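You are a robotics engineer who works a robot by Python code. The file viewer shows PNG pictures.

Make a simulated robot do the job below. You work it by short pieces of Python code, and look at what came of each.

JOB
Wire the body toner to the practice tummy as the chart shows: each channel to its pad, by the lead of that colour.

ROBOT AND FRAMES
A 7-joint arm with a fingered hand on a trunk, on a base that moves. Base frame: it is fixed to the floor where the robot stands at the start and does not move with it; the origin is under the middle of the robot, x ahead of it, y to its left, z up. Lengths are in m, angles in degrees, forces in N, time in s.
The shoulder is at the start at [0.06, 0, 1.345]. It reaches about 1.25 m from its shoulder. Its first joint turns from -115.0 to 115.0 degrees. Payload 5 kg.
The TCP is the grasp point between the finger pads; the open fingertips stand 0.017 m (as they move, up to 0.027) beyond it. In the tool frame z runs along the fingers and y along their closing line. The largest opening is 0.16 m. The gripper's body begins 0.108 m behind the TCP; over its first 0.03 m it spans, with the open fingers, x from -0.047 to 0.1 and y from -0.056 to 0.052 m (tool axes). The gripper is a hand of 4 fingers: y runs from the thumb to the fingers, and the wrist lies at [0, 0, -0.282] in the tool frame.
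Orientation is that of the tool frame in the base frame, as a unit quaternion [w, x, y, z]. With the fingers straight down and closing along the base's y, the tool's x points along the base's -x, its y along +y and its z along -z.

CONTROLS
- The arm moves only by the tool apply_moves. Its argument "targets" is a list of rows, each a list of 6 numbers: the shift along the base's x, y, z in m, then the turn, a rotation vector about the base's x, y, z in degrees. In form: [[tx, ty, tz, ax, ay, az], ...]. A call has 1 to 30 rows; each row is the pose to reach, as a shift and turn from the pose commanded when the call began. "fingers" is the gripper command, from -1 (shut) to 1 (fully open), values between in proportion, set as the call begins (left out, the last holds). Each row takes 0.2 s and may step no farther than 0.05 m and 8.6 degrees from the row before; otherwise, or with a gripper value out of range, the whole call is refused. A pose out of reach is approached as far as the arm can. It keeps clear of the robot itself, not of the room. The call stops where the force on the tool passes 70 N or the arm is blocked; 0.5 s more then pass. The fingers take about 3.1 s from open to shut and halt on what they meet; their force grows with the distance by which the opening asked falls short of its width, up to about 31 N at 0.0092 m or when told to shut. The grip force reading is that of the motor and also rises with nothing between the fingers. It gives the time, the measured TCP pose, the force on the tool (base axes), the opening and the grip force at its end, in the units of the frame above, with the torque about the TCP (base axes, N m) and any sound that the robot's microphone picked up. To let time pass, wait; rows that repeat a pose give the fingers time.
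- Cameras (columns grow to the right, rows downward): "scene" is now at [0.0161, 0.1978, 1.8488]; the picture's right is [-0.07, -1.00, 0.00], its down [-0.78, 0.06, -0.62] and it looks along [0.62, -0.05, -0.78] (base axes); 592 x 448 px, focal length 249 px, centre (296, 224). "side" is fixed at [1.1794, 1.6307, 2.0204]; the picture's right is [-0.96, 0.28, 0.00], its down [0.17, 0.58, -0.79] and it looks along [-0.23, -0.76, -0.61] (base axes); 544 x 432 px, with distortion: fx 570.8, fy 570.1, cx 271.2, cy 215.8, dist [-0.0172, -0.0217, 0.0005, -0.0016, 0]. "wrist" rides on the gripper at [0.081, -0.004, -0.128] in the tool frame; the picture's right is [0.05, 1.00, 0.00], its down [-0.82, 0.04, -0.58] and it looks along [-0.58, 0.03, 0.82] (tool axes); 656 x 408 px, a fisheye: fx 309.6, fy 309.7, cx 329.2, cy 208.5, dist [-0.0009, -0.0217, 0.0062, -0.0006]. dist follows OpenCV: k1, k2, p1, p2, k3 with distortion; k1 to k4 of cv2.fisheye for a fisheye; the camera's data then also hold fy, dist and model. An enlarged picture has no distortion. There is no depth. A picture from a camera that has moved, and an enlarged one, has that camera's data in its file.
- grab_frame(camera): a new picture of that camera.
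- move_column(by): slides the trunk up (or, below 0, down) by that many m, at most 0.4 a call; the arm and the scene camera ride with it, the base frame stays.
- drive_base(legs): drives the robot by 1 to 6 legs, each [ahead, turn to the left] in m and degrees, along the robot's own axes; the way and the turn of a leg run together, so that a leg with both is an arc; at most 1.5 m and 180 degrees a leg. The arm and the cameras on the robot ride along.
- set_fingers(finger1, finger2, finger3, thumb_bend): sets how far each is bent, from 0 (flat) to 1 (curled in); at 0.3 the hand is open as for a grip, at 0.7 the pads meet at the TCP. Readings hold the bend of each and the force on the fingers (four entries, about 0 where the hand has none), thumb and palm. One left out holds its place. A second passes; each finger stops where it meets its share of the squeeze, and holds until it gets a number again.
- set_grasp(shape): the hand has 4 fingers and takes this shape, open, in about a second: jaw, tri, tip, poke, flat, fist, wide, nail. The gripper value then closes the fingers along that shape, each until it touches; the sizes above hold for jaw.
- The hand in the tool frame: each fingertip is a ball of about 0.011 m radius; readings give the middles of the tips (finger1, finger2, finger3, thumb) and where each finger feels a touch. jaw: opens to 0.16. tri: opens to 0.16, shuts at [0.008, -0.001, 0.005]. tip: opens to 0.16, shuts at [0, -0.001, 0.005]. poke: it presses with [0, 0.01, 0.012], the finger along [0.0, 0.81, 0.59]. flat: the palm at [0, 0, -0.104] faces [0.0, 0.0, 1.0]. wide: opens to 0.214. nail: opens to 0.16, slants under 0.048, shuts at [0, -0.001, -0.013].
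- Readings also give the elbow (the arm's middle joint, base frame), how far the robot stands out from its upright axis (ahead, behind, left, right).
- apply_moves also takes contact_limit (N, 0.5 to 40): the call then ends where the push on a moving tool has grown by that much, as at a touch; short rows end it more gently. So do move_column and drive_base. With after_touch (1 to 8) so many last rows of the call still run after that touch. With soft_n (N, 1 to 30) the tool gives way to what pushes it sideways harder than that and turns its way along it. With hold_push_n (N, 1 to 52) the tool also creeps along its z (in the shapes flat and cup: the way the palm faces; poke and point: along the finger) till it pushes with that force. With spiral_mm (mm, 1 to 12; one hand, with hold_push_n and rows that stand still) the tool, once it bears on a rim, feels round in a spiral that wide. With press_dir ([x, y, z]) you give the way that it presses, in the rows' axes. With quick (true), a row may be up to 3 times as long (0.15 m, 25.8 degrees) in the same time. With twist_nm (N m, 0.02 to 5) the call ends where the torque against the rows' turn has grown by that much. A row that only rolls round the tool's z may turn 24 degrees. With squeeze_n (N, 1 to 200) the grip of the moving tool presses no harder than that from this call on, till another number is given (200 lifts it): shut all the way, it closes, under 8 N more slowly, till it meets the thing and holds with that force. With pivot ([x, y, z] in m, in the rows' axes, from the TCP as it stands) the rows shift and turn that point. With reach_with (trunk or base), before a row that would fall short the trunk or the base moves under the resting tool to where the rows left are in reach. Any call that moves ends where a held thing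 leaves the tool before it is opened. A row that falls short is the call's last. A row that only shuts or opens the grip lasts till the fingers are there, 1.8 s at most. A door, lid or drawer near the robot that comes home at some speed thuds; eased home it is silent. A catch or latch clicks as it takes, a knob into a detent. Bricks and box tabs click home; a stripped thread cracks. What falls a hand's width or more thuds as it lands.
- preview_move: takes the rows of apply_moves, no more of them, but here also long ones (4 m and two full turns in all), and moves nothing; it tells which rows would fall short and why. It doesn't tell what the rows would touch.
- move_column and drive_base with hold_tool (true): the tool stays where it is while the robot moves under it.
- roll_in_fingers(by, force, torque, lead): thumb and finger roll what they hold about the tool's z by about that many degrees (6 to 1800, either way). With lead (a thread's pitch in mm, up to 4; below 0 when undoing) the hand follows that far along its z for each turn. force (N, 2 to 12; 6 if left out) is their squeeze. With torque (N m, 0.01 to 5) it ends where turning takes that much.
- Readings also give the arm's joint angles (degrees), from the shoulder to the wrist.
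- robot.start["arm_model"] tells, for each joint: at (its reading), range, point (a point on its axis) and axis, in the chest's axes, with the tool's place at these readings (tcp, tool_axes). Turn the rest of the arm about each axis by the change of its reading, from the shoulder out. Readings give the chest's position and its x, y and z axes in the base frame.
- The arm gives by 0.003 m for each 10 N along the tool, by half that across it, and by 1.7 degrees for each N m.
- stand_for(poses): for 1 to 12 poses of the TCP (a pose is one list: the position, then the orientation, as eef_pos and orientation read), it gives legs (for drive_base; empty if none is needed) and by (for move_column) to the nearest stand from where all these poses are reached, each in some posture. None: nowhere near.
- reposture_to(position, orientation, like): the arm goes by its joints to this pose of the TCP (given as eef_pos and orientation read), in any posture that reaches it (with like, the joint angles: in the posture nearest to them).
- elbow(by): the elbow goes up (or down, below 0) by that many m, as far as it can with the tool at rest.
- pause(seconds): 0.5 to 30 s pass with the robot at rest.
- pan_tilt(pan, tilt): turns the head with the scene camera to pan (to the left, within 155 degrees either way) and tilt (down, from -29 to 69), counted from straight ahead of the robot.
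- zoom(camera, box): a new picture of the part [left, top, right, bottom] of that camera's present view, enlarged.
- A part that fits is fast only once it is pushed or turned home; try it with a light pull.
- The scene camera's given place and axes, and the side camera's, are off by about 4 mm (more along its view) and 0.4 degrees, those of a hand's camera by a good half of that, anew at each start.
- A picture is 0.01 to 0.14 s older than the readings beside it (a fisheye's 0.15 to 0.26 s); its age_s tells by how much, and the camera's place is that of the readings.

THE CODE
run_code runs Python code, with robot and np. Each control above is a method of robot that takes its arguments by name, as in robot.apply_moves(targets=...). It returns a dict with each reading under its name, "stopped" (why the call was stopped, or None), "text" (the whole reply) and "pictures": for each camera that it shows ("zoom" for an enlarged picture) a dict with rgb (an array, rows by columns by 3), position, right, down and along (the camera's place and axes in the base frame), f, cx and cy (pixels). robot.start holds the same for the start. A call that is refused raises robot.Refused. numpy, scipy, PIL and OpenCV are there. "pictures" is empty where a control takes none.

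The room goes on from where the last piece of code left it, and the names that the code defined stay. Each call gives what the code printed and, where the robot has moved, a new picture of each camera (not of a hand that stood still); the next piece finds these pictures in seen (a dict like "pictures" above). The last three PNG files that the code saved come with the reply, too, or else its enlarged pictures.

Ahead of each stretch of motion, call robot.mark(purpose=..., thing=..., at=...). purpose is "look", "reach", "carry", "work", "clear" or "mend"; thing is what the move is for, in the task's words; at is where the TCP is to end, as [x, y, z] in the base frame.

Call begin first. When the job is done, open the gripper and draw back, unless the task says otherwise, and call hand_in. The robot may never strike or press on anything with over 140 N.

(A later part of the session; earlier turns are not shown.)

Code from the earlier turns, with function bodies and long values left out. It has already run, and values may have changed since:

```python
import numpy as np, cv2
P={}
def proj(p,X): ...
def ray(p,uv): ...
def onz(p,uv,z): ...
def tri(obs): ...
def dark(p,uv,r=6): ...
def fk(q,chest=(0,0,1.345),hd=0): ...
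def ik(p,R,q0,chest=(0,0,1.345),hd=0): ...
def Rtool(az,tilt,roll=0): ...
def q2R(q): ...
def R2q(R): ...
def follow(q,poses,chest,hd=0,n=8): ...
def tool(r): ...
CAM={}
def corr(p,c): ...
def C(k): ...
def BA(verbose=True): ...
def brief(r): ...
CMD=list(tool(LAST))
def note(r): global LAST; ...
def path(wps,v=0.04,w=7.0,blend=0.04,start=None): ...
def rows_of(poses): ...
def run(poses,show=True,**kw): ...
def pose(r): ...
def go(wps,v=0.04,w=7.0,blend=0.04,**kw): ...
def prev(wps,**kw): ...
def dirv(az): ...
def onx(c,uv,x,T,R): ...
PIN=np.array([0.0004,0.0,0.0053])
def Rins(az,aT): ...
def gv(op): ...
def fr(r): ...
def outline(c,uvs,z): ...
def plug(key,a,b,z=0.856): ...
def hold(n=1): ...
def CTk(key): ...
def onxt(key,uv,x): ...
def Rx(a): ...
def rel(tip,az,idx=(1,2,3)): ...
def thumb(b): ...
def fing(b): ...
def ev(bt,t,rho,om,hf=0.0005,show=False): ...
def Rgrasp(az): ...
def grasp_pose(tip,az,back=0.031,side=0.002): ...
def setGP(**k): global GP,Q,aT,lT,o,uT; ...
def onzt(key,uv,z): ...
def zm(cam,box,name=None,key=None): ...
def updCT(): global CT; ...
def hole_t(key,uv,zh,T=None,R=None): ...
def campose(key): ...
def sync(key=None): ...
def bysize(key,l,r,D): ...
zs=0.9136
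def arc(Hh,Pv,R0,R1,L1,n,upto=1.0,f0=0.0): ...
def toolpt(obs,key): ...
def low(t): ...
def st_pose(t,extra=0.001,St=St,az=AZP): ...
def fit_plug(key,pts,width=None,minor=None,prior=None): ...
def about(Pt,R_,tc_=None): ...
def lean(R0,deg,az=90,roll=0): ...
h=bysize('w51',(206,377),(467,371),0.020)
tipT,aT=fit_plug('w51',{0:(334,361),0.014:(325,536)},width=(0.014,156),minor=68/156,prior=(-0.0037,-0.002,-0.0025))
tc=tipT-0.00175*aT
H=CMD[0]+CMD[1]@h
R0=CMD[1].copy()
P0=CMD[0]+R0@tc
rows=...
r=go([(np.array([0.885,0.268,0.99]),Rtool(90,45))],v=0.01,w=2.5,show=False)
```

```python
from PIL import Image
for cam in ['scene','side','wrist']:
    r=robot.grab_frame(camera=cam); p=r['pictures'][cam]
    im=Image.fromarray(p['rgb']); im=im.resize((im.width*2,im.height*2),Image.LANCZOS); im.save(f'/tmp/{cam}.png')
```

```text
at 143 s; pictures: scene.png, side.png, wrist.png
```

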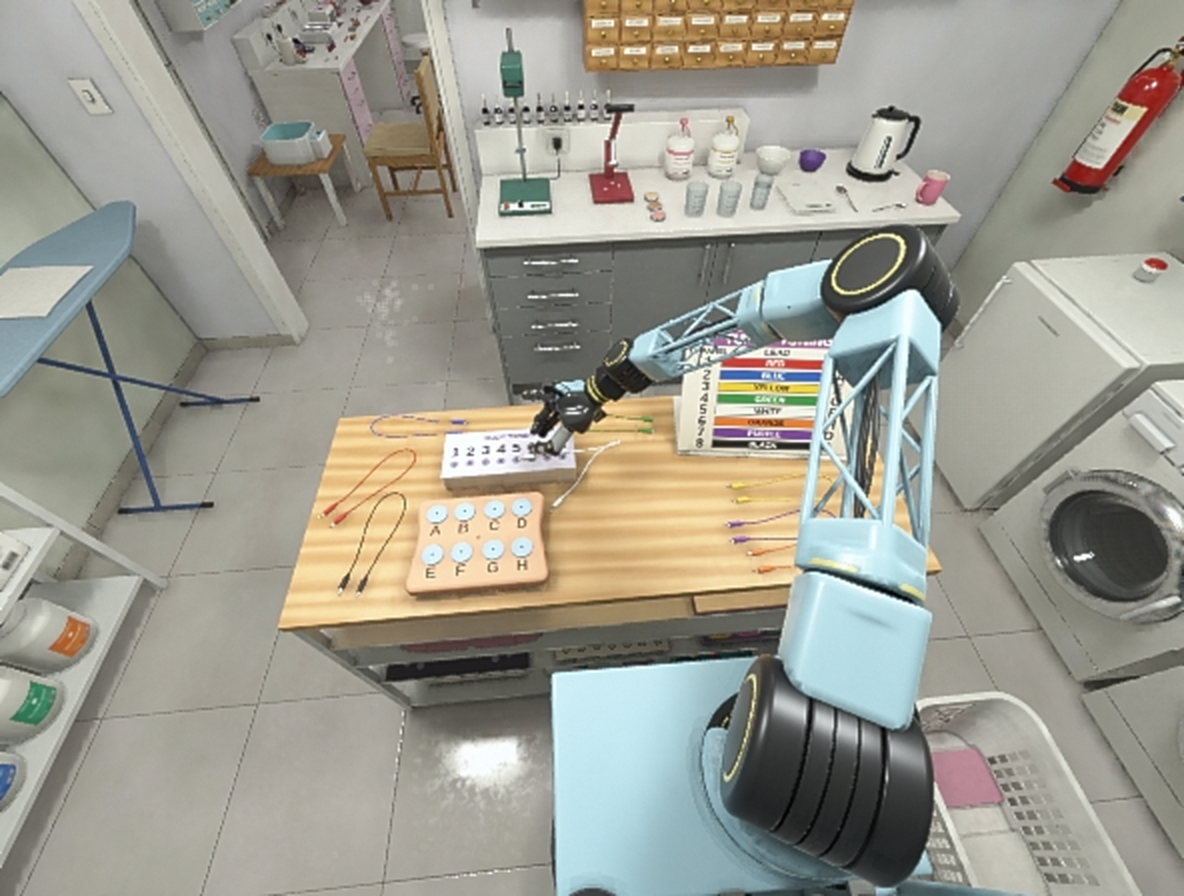

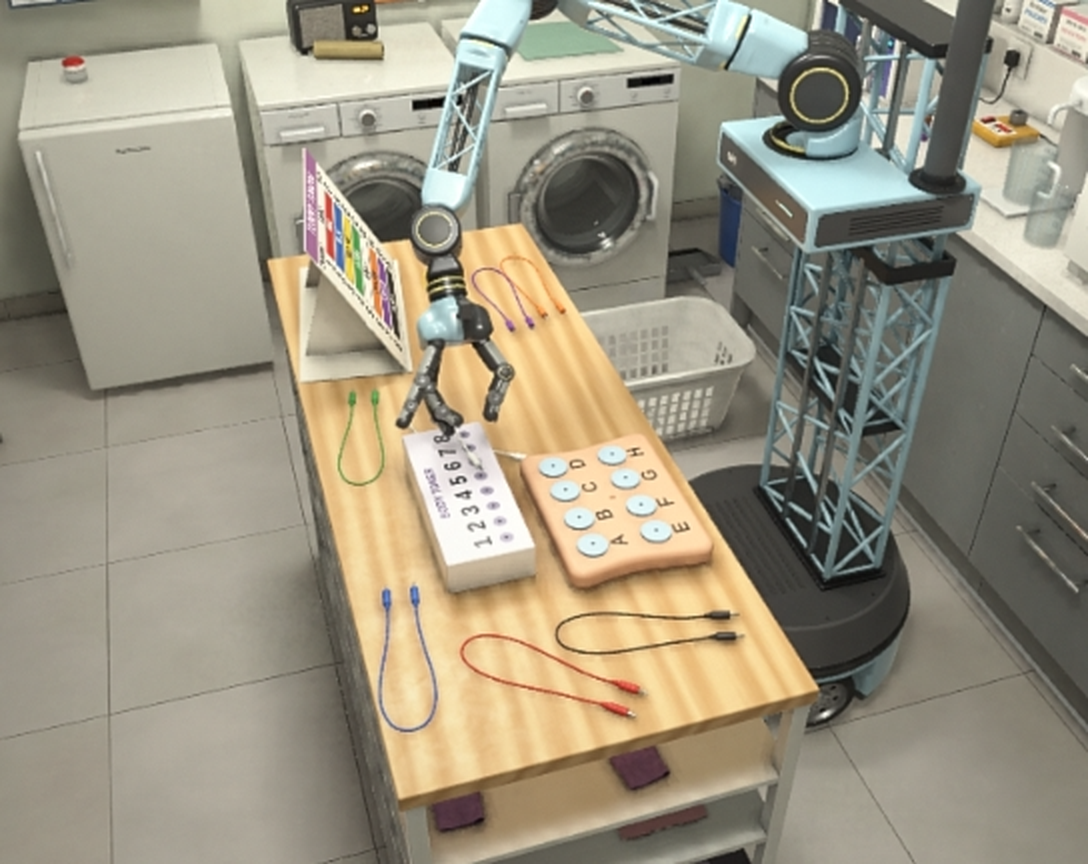

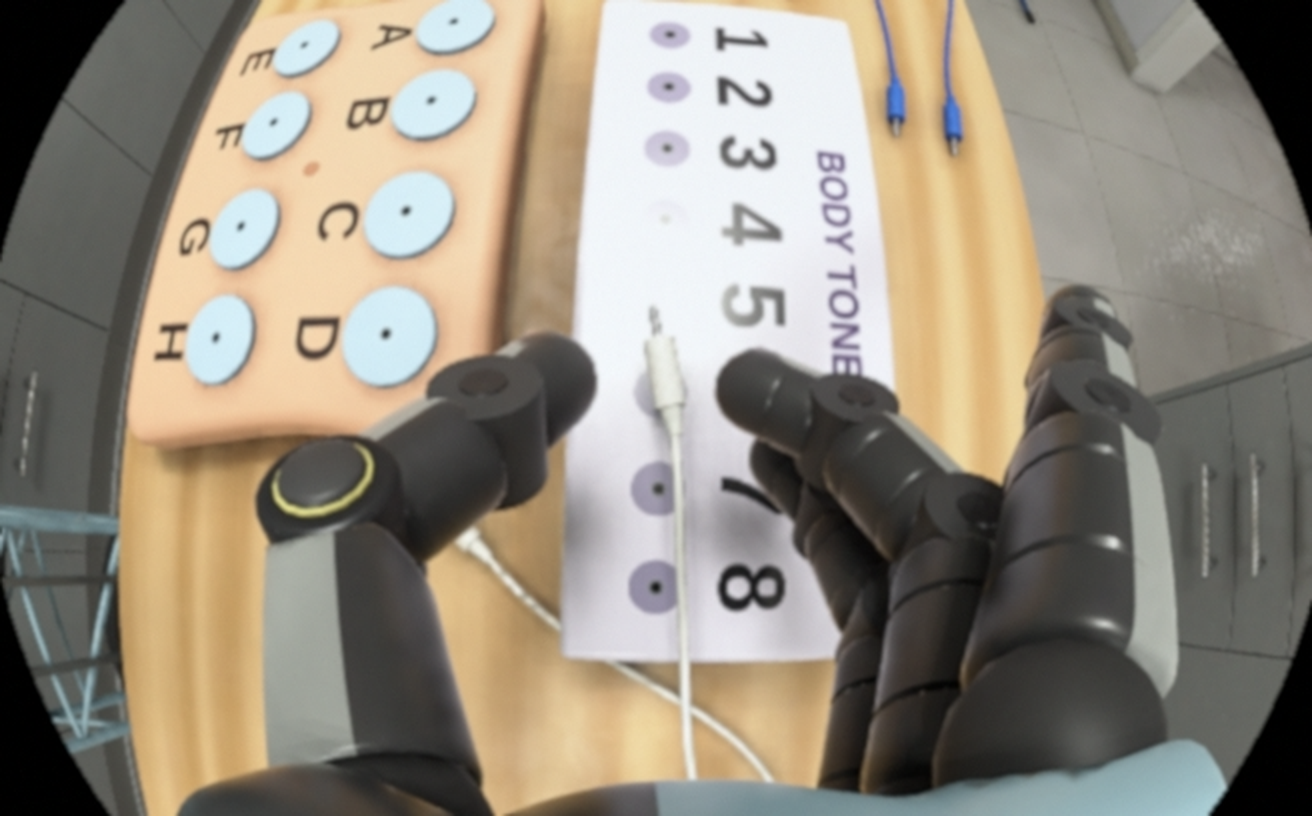

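```python
def sheet(keys,name,w=400,cols=4):
    from PIL import ImageDraw
    ims=[]
    for k in keys:
        im=Image.fromarray(P[k]['rgb']); im.thumbnail((w,w)); d=ImageDraw.Draw(im); d.text((4,4),k,fill=(255,0,0)); ims.append(im)
    h=max(i.height for i in ims); rows=(len(ims)+cols-1)//cols
    S=Image.new('RGB',(cols*w,rows*h))
    for i,im in enumerate(ims): S.paste(im,((i%cols)*w,(i//cols)*h))
    S.save(name)
sheet(['w1','w2','w3','w4','w5','w6','w7','w8','w9','w10','w12','w13','w14','w15','w16','w17'],'a.png')
sheet(['w18','w19','w20','w21','w22','w23','w24','w25','w26','w27','w28','w29','w30','w31','w32','w33'],'b.png')
sheet(['w34','w35','w36','w38','w40','w42','w44','w45','w46','w47','w48','w50','w51','w52','w53','w54'],'c.png')
```

```text
at 143 s; pictures: a.png, b.png, c.png
```

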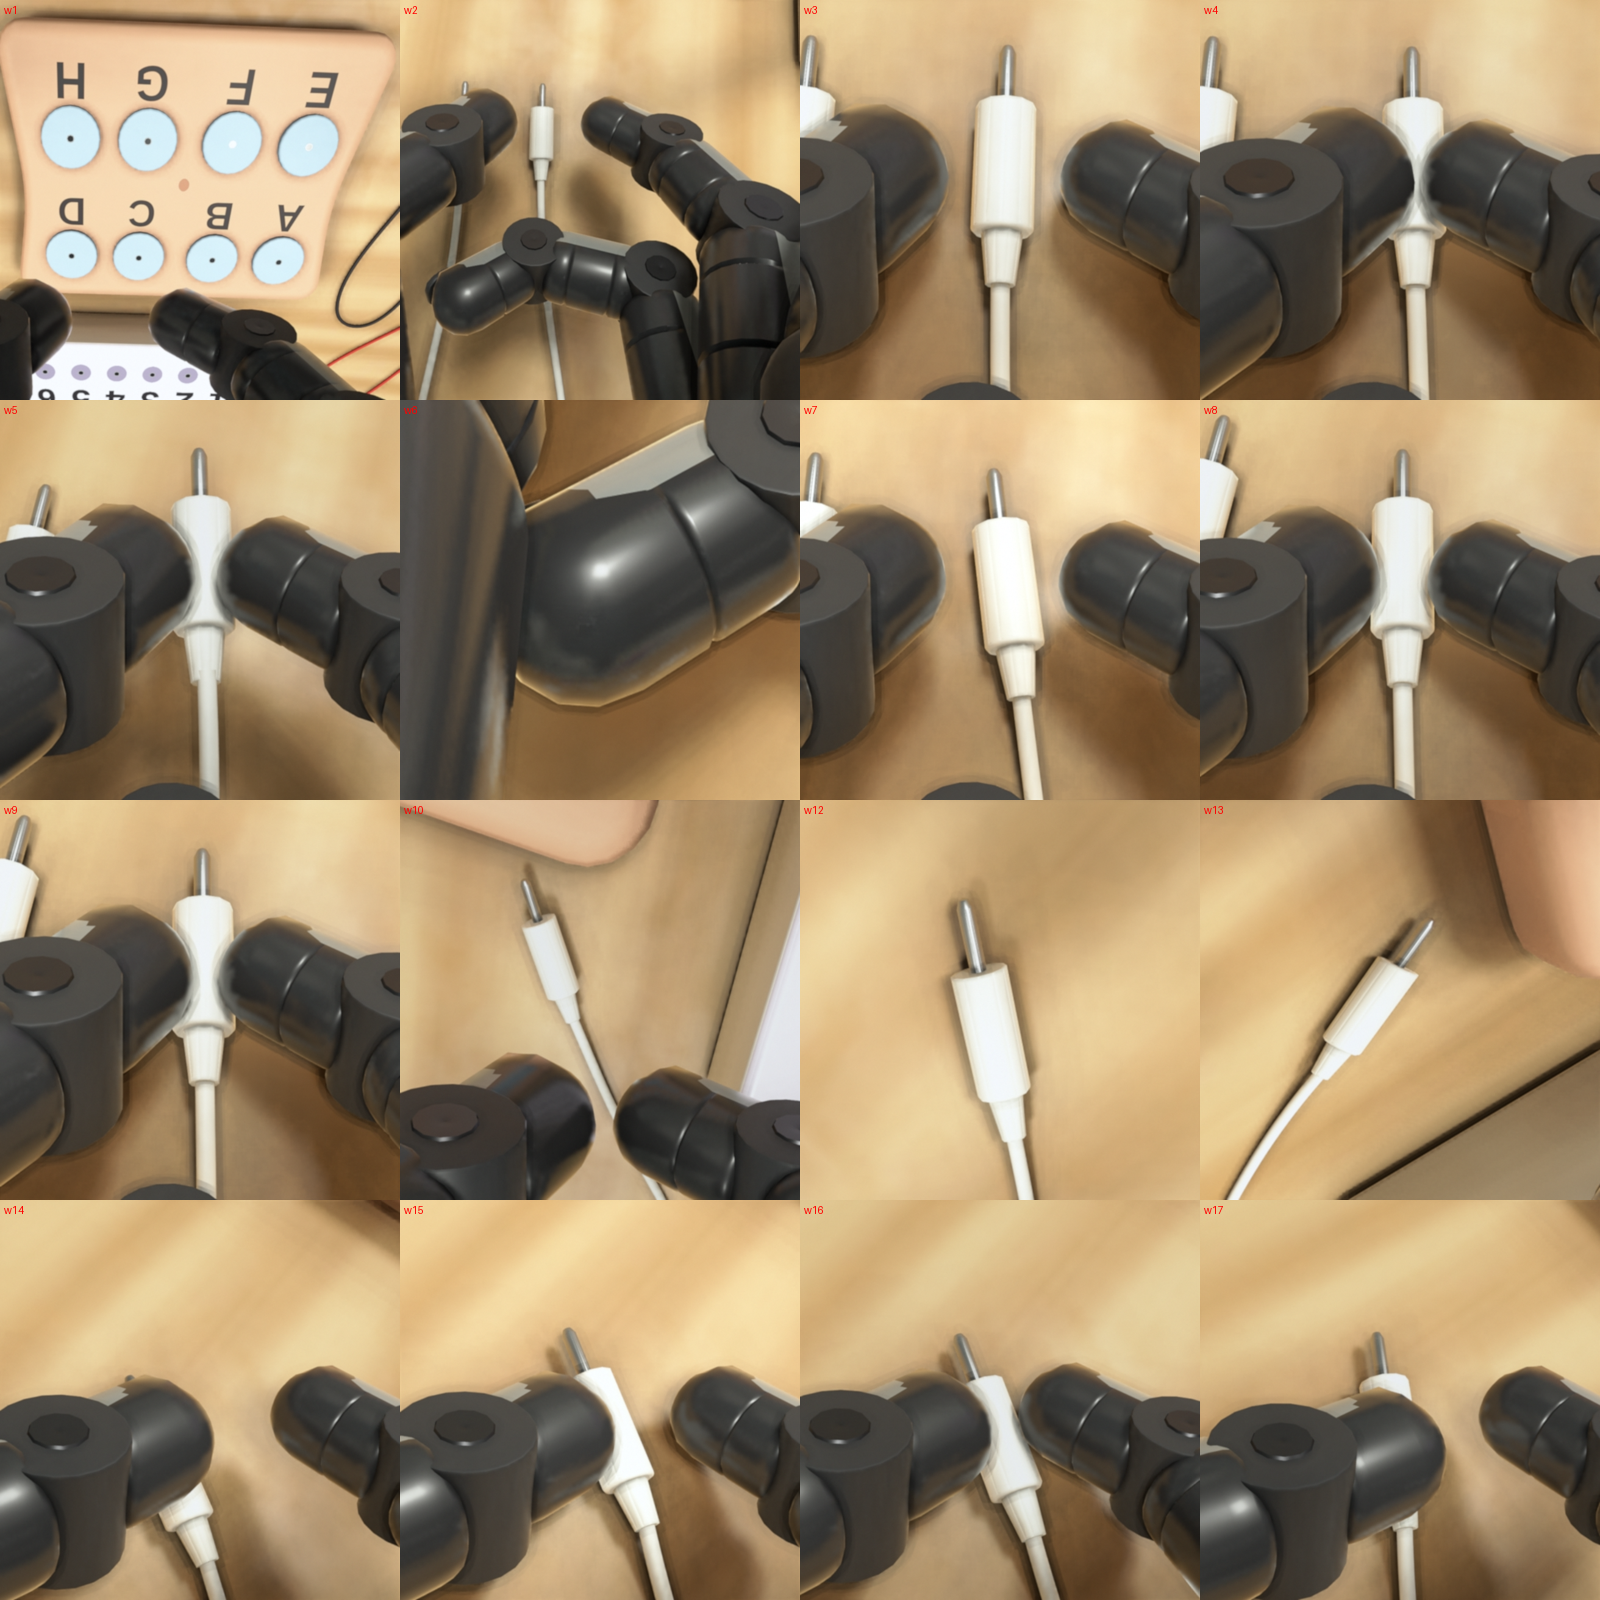

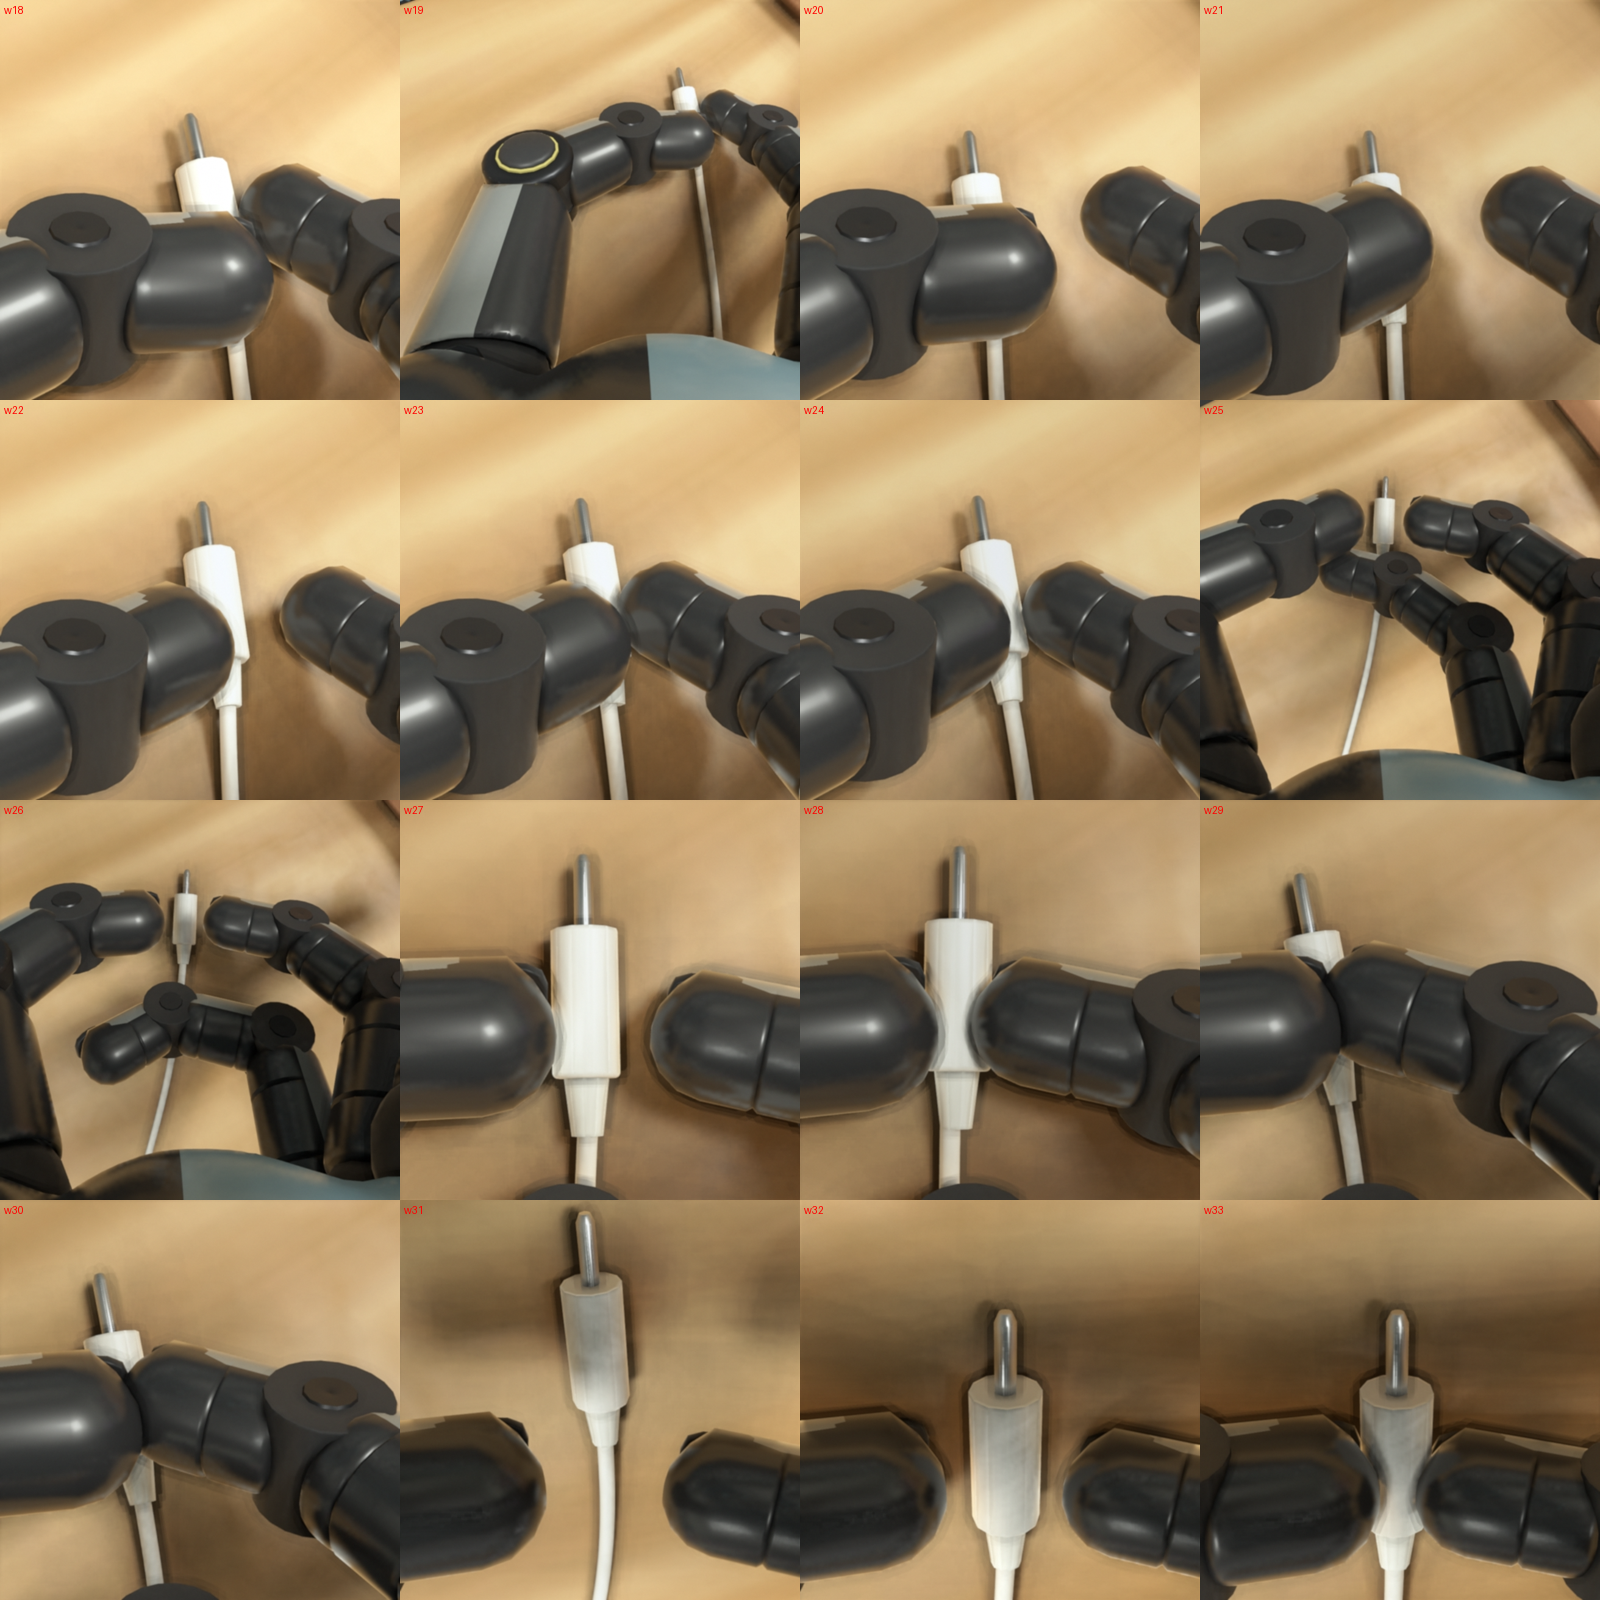

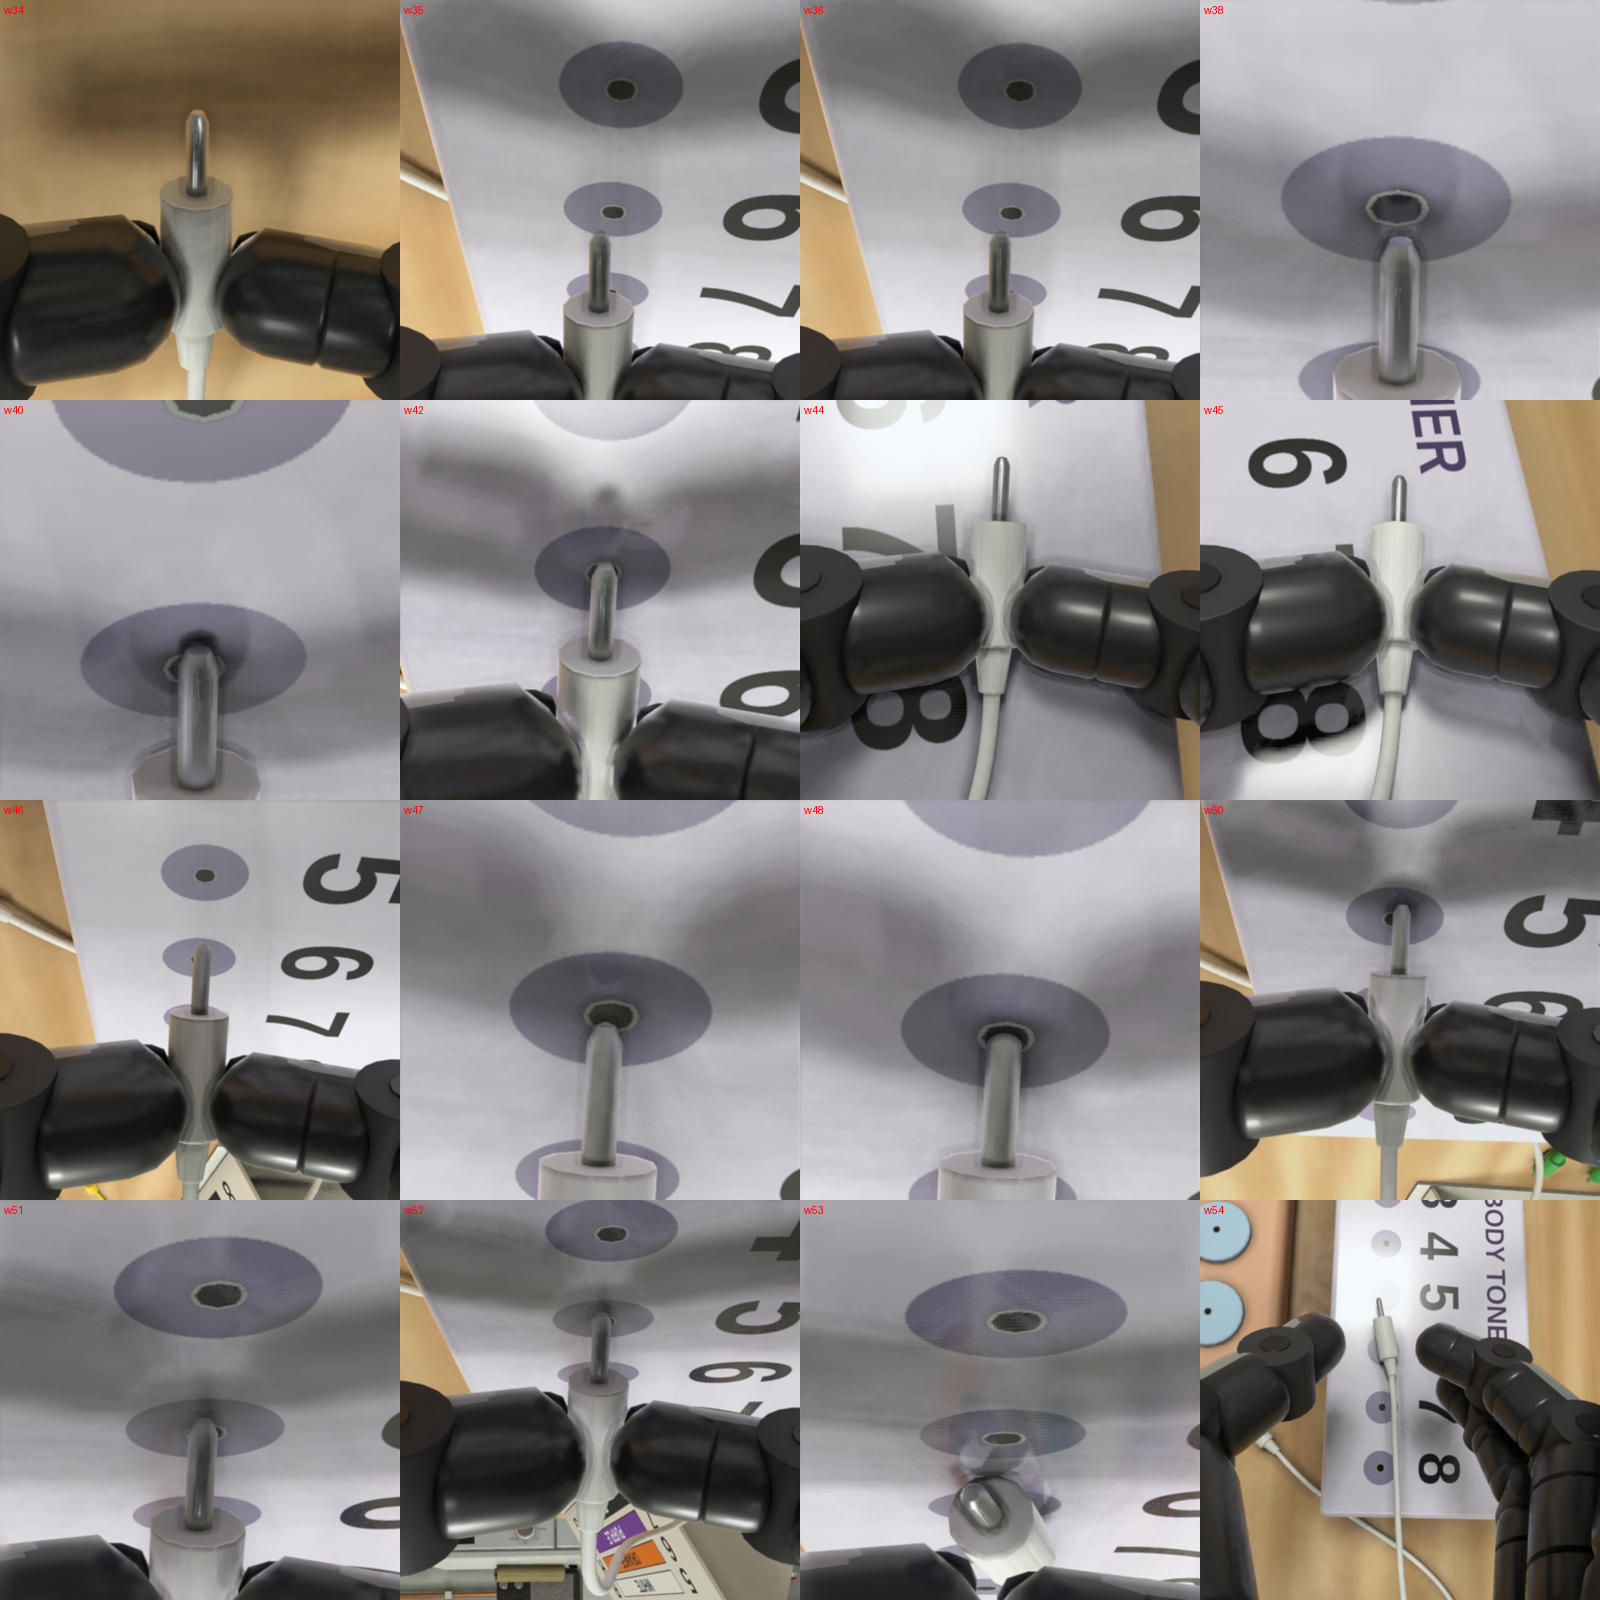

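```python
zm('wrist',[270,120,390,240],'a.png','w55')
zm('wrist',[230,220,360,350],'b.png','w56')
zm('side',[190,200,280,290],'c.png','sd55')
r=robot.grab_frame(camera='wrist'); P['wf']=r['pictures']['wrist']; CAM['wf']='wrist'
```

```text
at 143 s; pictures: a.png, b.png, c.png
```

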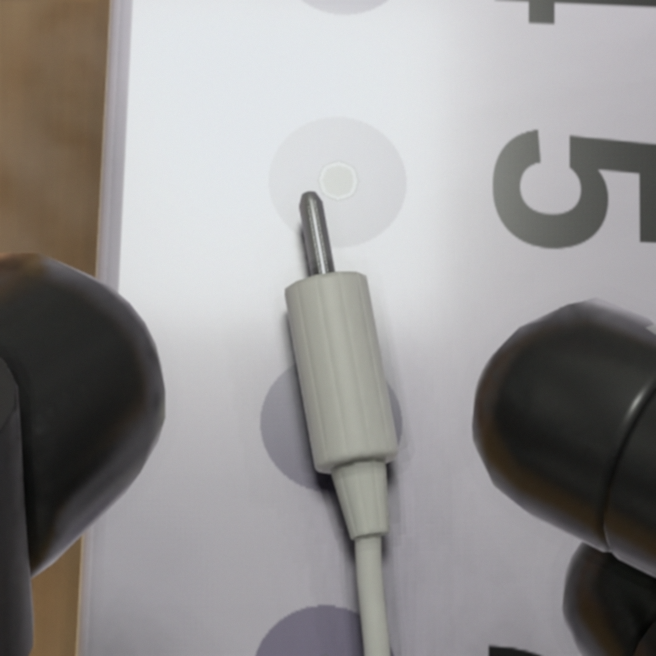

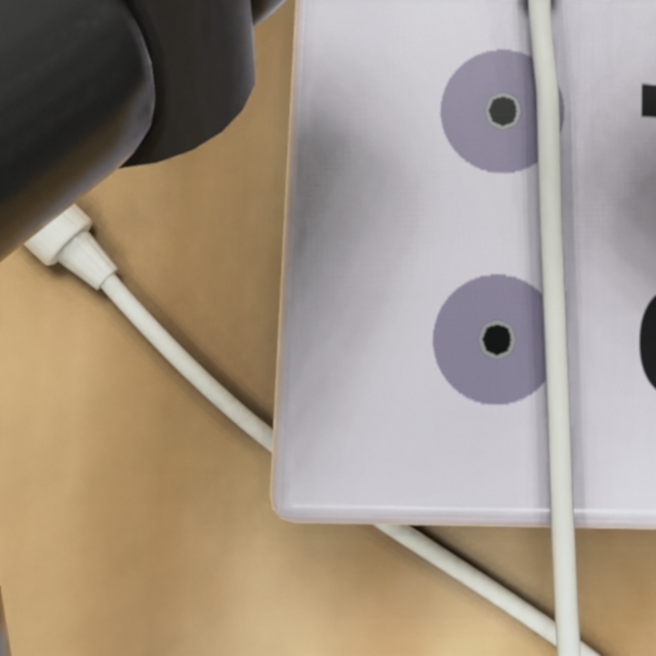

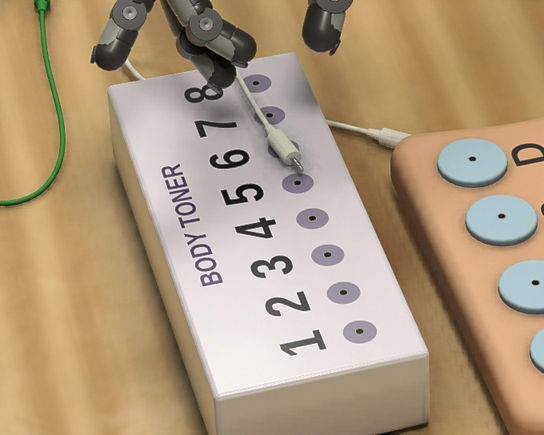

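```python
c=C('w55')
tip,az=plug('w55',(310,191),(368,537),0.9196)
for uv in [(113,0),(104,150),(96,260),(78,650)]: print('outer',onz(c,uv,zs-0.002))
for uv in [(132,0),(118,280)]: print('inner',onz(c,uv,zs))
print('s5',onz(c,(338,181),zs))
c=C('w56')
for uv in [(295,0),(272,480)]: print('outer',onz(c,uv,zs-0.002))
print('s7',onz(c,(503,110),zs),'s8',onz(c,(497,339),zs))
print('end',onz(c,(450,523),zs-0.002))
for n,uv,x in [('thumb IP',(242,191),0.014),('thumb MCP',(160,242),0.018),('f2 DIP',(424,198),0.012),('f2 PIP',(487,252),0.012)]:
    print(n,onxt('wf',uv,x))
for ro in (20,-20):
    R=Rtool(90.5,57,ro); print(ro,R[:,1],R[:,2])
```

```text
tip [0.8849 0.3164 0.9196] az 101.4 len 0.0502
outer [0.8544 0.3476 0.9116]
outer [0.8545 0.324  0.9116]
outer [0.8544 0.3071 0.9116]
outer [0.8554 0.2506 0.9116]
inner [0.8574 0.3467 0.9136]
inner [0.8579 0.3037 0.9136]
s5 [0.889  0.3203 0.9136]
outer [0.8548 0.2652 0.9116]
outer [0.8561 0.1894 0.9116]
s7 [0.8899 0.2483 0.9136] s8 [0.8904 0.2122 0.9136]
end [0.8842 0.1839 0.9116]
thumb IP [ 0.014  -0.0384 -0.0209]
thumb MCP [ 0.018  -0.0581 -0.0598]
f2 DIP [ 0.012   0.0403 -0.0169]
f2 PIP [ 0.012   0.0575 -0.0519]
20 [ 0.9397  0.0082 -0.342 ] [-0.1936  0.837  -0.5118]
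-20 [0.9397 0.0082 0.342 ] [ 0.179   0.8403 -0.5118]
at 143 s; pictures: none, as the robot has not moved
```

```python
Pp=tip-0.032*dirv(az); Pp[2]=zs+0.014
R0=Rtool(az,0)
T0=Pp-R0@PIN
robot.mark(purpose='reach',thing='white lead plug',at=[float(x) for x in T0])
r=note(robot.set_grasp(shape='tip')); fr(r)
r=go([(T0+[0,0,0.03],R0),(T0+[0,0,0.012],R0)],v=0.03,w=6,fingers=gv(0.026),squeeze_n=200); fr(r)
zm('wrist',[270,120,390,240],'a.png','w57')
```

```text
144.1 tip op 0.159 bend [0.08, 0.32, 0.09, 0.31] tips [[0.03, 0.1161, -0.0083], [-0.0007, 0.0878, 0.007], [-0.0302, 0.1174, -0.0093], [0.0002, -0.0884, 0.0054]] ff [0.0, 0.0, 0.0, 0.0, 0.1, 0.0]
t 146.7 stop: None | pos [0.8921, 0.285, 0.946] F [0.1, 0.1, -0.6]  Tq [0.03, -0.01, 0.01]
   bend [0.01, 0.63, 0.01, 0.61] ff [0.0, 0.0, 0.1, 0.1, 0.1, 0.0] q [-18.3, 56.3, 6.9, 90.1, -10.0, 34.1, 18.6]
   > joints allow a turn about the tool's z of: [200.0, -230.0]
146.7 tip op 0.032 bend [0.01, 0.63, 0.01, 0.61] tips [[0.0303, 0.1254, -0.0153], [0.0002, 0.0236, 0.0054], [-0.0304, 0.1253, -0.0149], [-0.0001, -0.0317, 0.0038]] ff [0.0, 0.0, 0.1, 0.1, 0.1, 0.0]
at 147 s; pictures: scene, wrist, side, a.png
```

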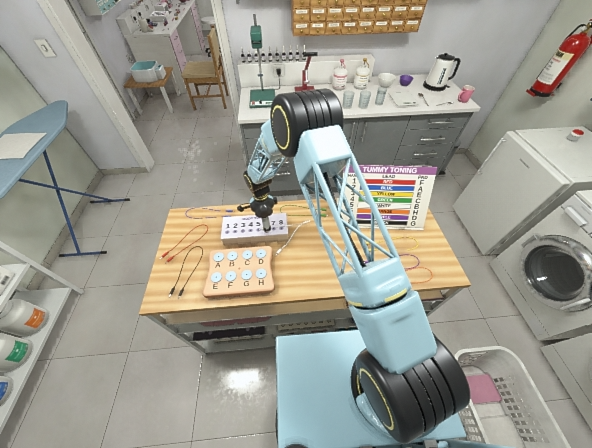

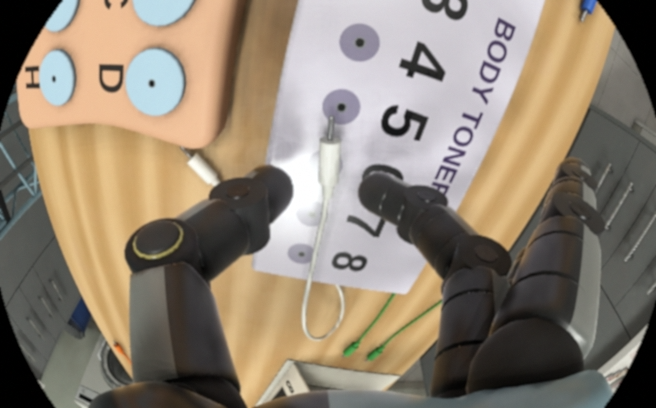

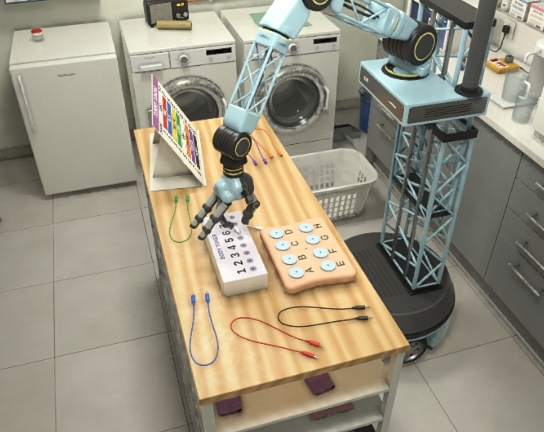

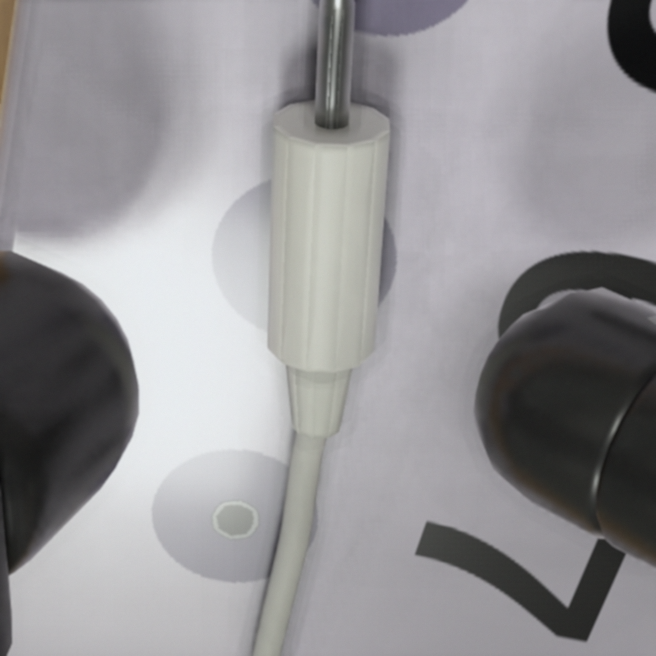

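```python
r=run([(T0+[0,0,0.008],R0),(T0+[0,0,0.004],R0),(T0+[0,0,0.002],R0),(T0+[0,0,0.000],R0),(T0+[0,0,-0.002],R0)],contact_limit=1.5,fingers=gv(0.02)); fr(r)
rel(np.array([tip[0],tip[1],0.9196]),az,idx=(1,3))
zm('wrist',[270,120,390,240],'a.png','w58')
```

```text
t 148.4 stop: None | pos [0.8922, 0.2844, 0.9318] F [0.5, -0.7, -0.4]  Tq [-0.04, 0.02, 0.0]
   bend [0.01, 0.65, 0.02, 0.65] ff [0.0, 0.0, 0.0, 0.0, 0.1, 0.0] q [-18.5, 57.5, 6.7, 89.6, -10.0, 33.4, 18.7]
   > joints allow a turn about the tool's z of: [200.0, -230.0]
148.4 tip op 0.0205 bend [0.01, 0.65, 0.02, 0.65] tips [[0.0303, 0.1254, -0.0153], [0.0005, 0.0198, 0.006], [-0.0301, 0.124, -0.0147], [0.0009, -0.0235, 0.0041]] ff [0.0, 0.0, 0.0, 0.0, 0.1, 0.0]
1 along -0.0322 lateral 0.0207 z 0.0122
3 along -0.0319 lateral -0.0226 z 0.0141
at 148 s; pictures: scene, wrist, side, a.png
```

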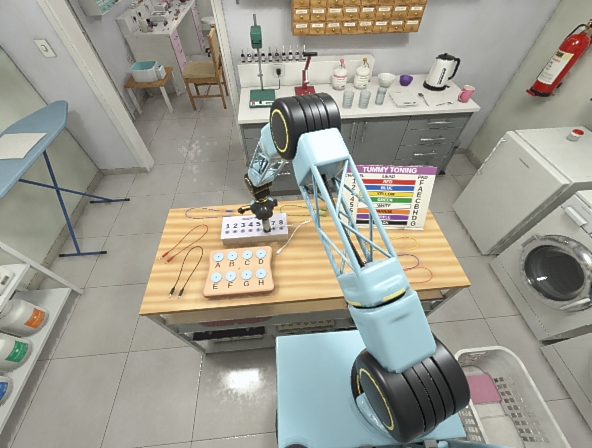

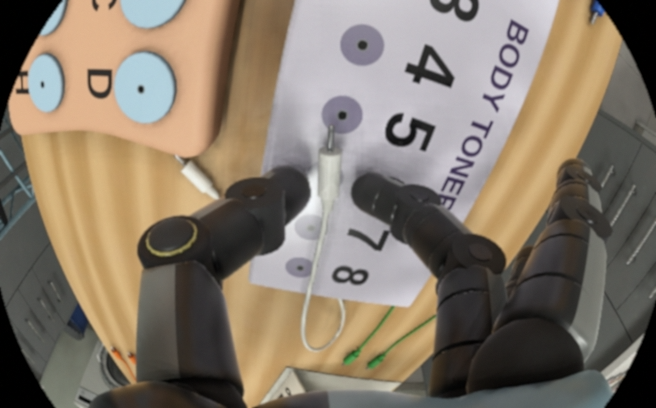

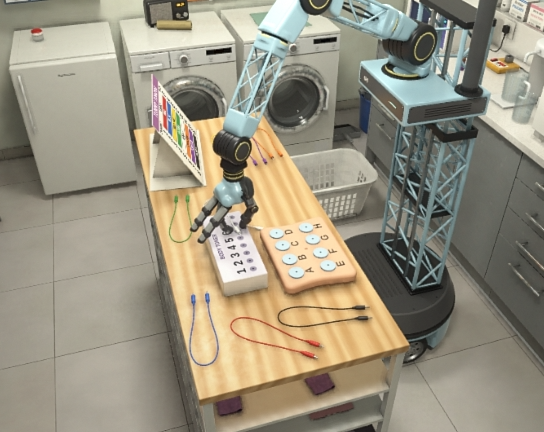

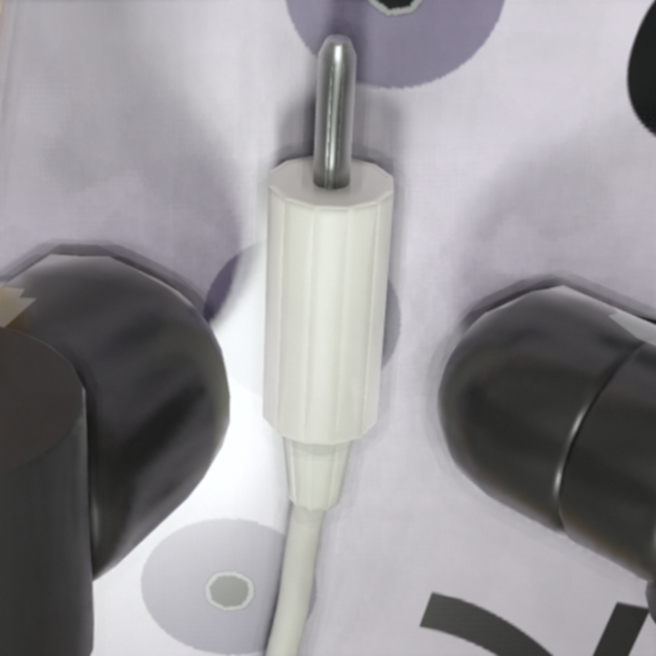

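```python
r=run([(T0+[0,0,-0.003],R0),(T0+[0,0,-0.004],R0),(T0+[0,0,-0.005],R0)],contact_limit=1.2); fr(r)
rel(np.array([tip[0],tip[1],0.9196]),az,idx=(1,3))
zm('wrist',[270,120,390,240],'a.png','w59')
print(campose('w59')[0],CMD[0])
```

```text
t 149.4 stop: stopped in row 2: the force on the tool changed by as much as was asked; the commanded pose now lies on the row's line, as far along as the tool got | pos [0.8923, 0.2845, 0.9313] F [0.3, 0.5, 0.4]  Tq [-0.03, 0.06, 0.01]
   bend [0.01, 0.65, 0.02, 0.65] ff [0.1, 0.0, 0.0, 0.0, 0.9, 0.0] q [-18.5, 57.6, 6.7, 89.5, -10.0, 33.4, 18.7]
   > touch: [-, -, -, [-0.002, -0.026, 0.0193]]
   > joints allow a turn about the tool's z of: [200.0, -230.0]
   > stopped in row 2: the force on the tool changed by as much as was asked; the commanded pose now lies on the row's line, as far along as the tool got
149.4 tip op 0.02 bend [0.01, 0.65, 0.02, 0.65] tips [[0.0303, 0.1254, -0.0153], [0.0005, 0.0198, 0.006], [-0.0301, 0.124, -0.0147], [0.0009, -0.0235, 0.0041]] ff [0.1, 0.0, 0.0, 0.0, 0.9, 0.0]
1 along -0.0321 lateral 0.0208 z 0.0117
3 along -0.0319 lateral -0.0225 z 0.0136
[0.8924 0.2859 0.9308] [0.8923 0.2845 0.9313]
at 149 s; pictures: scene, wrist, side, a.png
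```

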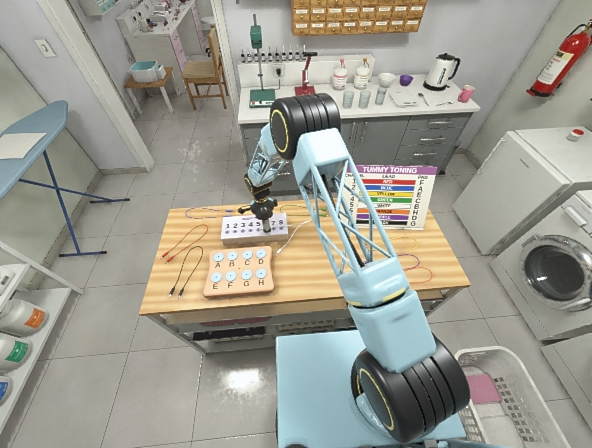

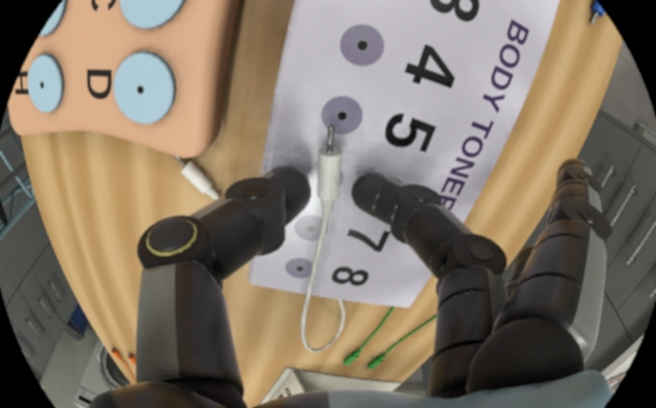

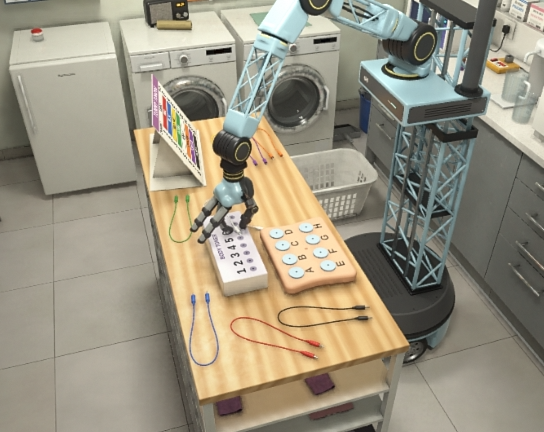

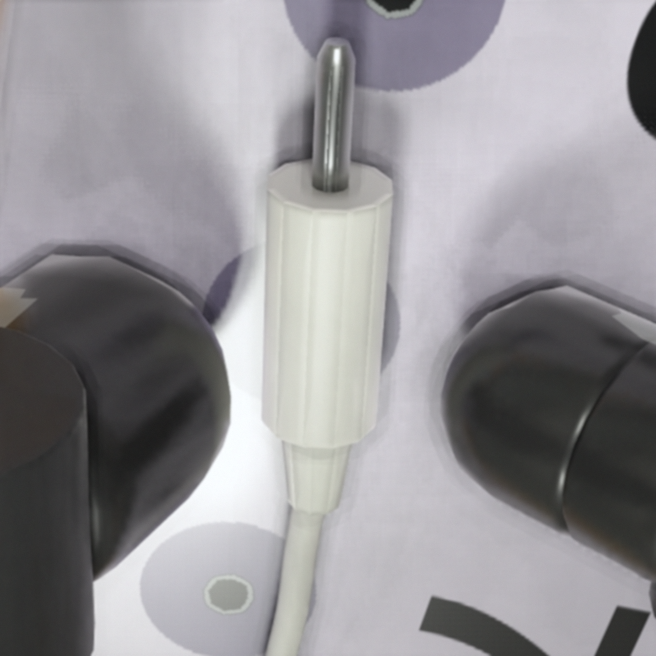

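```python
T1=CMD[0].copy(); R1=CMD[1].copy()
r=run([(T1,R1)],fingers=-1,squeeze_n=3); fr(r)
zm('wrist',[270,120,390,240],'a.png','w60')
```

```text
t 150.7 stop: None | pos [0.8914, 0.2836, 0.9298] F [0.1, -0.2, 1.5] [-0.1, 0.16, 1.08] Tq [-0.01, 0.02, 0.03]
   bend [0.05, 0.69, 0.06, 0.68] ff [0.1, 2.2, 0.0, 0.0, 3.0, 0.1] q [-18.4, 57.5, 6.7, 89.6, -10.0, 33.3, 18.6]
   > touch: [-, [-0.0006, 0.0042, 0.0095], -, [-0.001, -0.0109, 0.0125]]
   > joints allow a turn about the tool's z of: [200.0, -230.0]
150.7 tip op 0.0046 bend [0.05, 0.69, 0.06, 0.68] tips [[0.0302, 0.1195, -0.0107], [0.0003, 0.0118, 0.006], [-0.0294, 0.1207, -0.0108], [0.0001, -0.0161, 0.0048]] ff [0.1, 2.2, 0.0, 0.0, 3.0, 0.1]
at 151 s; pictures: scene, wrist, side, a.png
```

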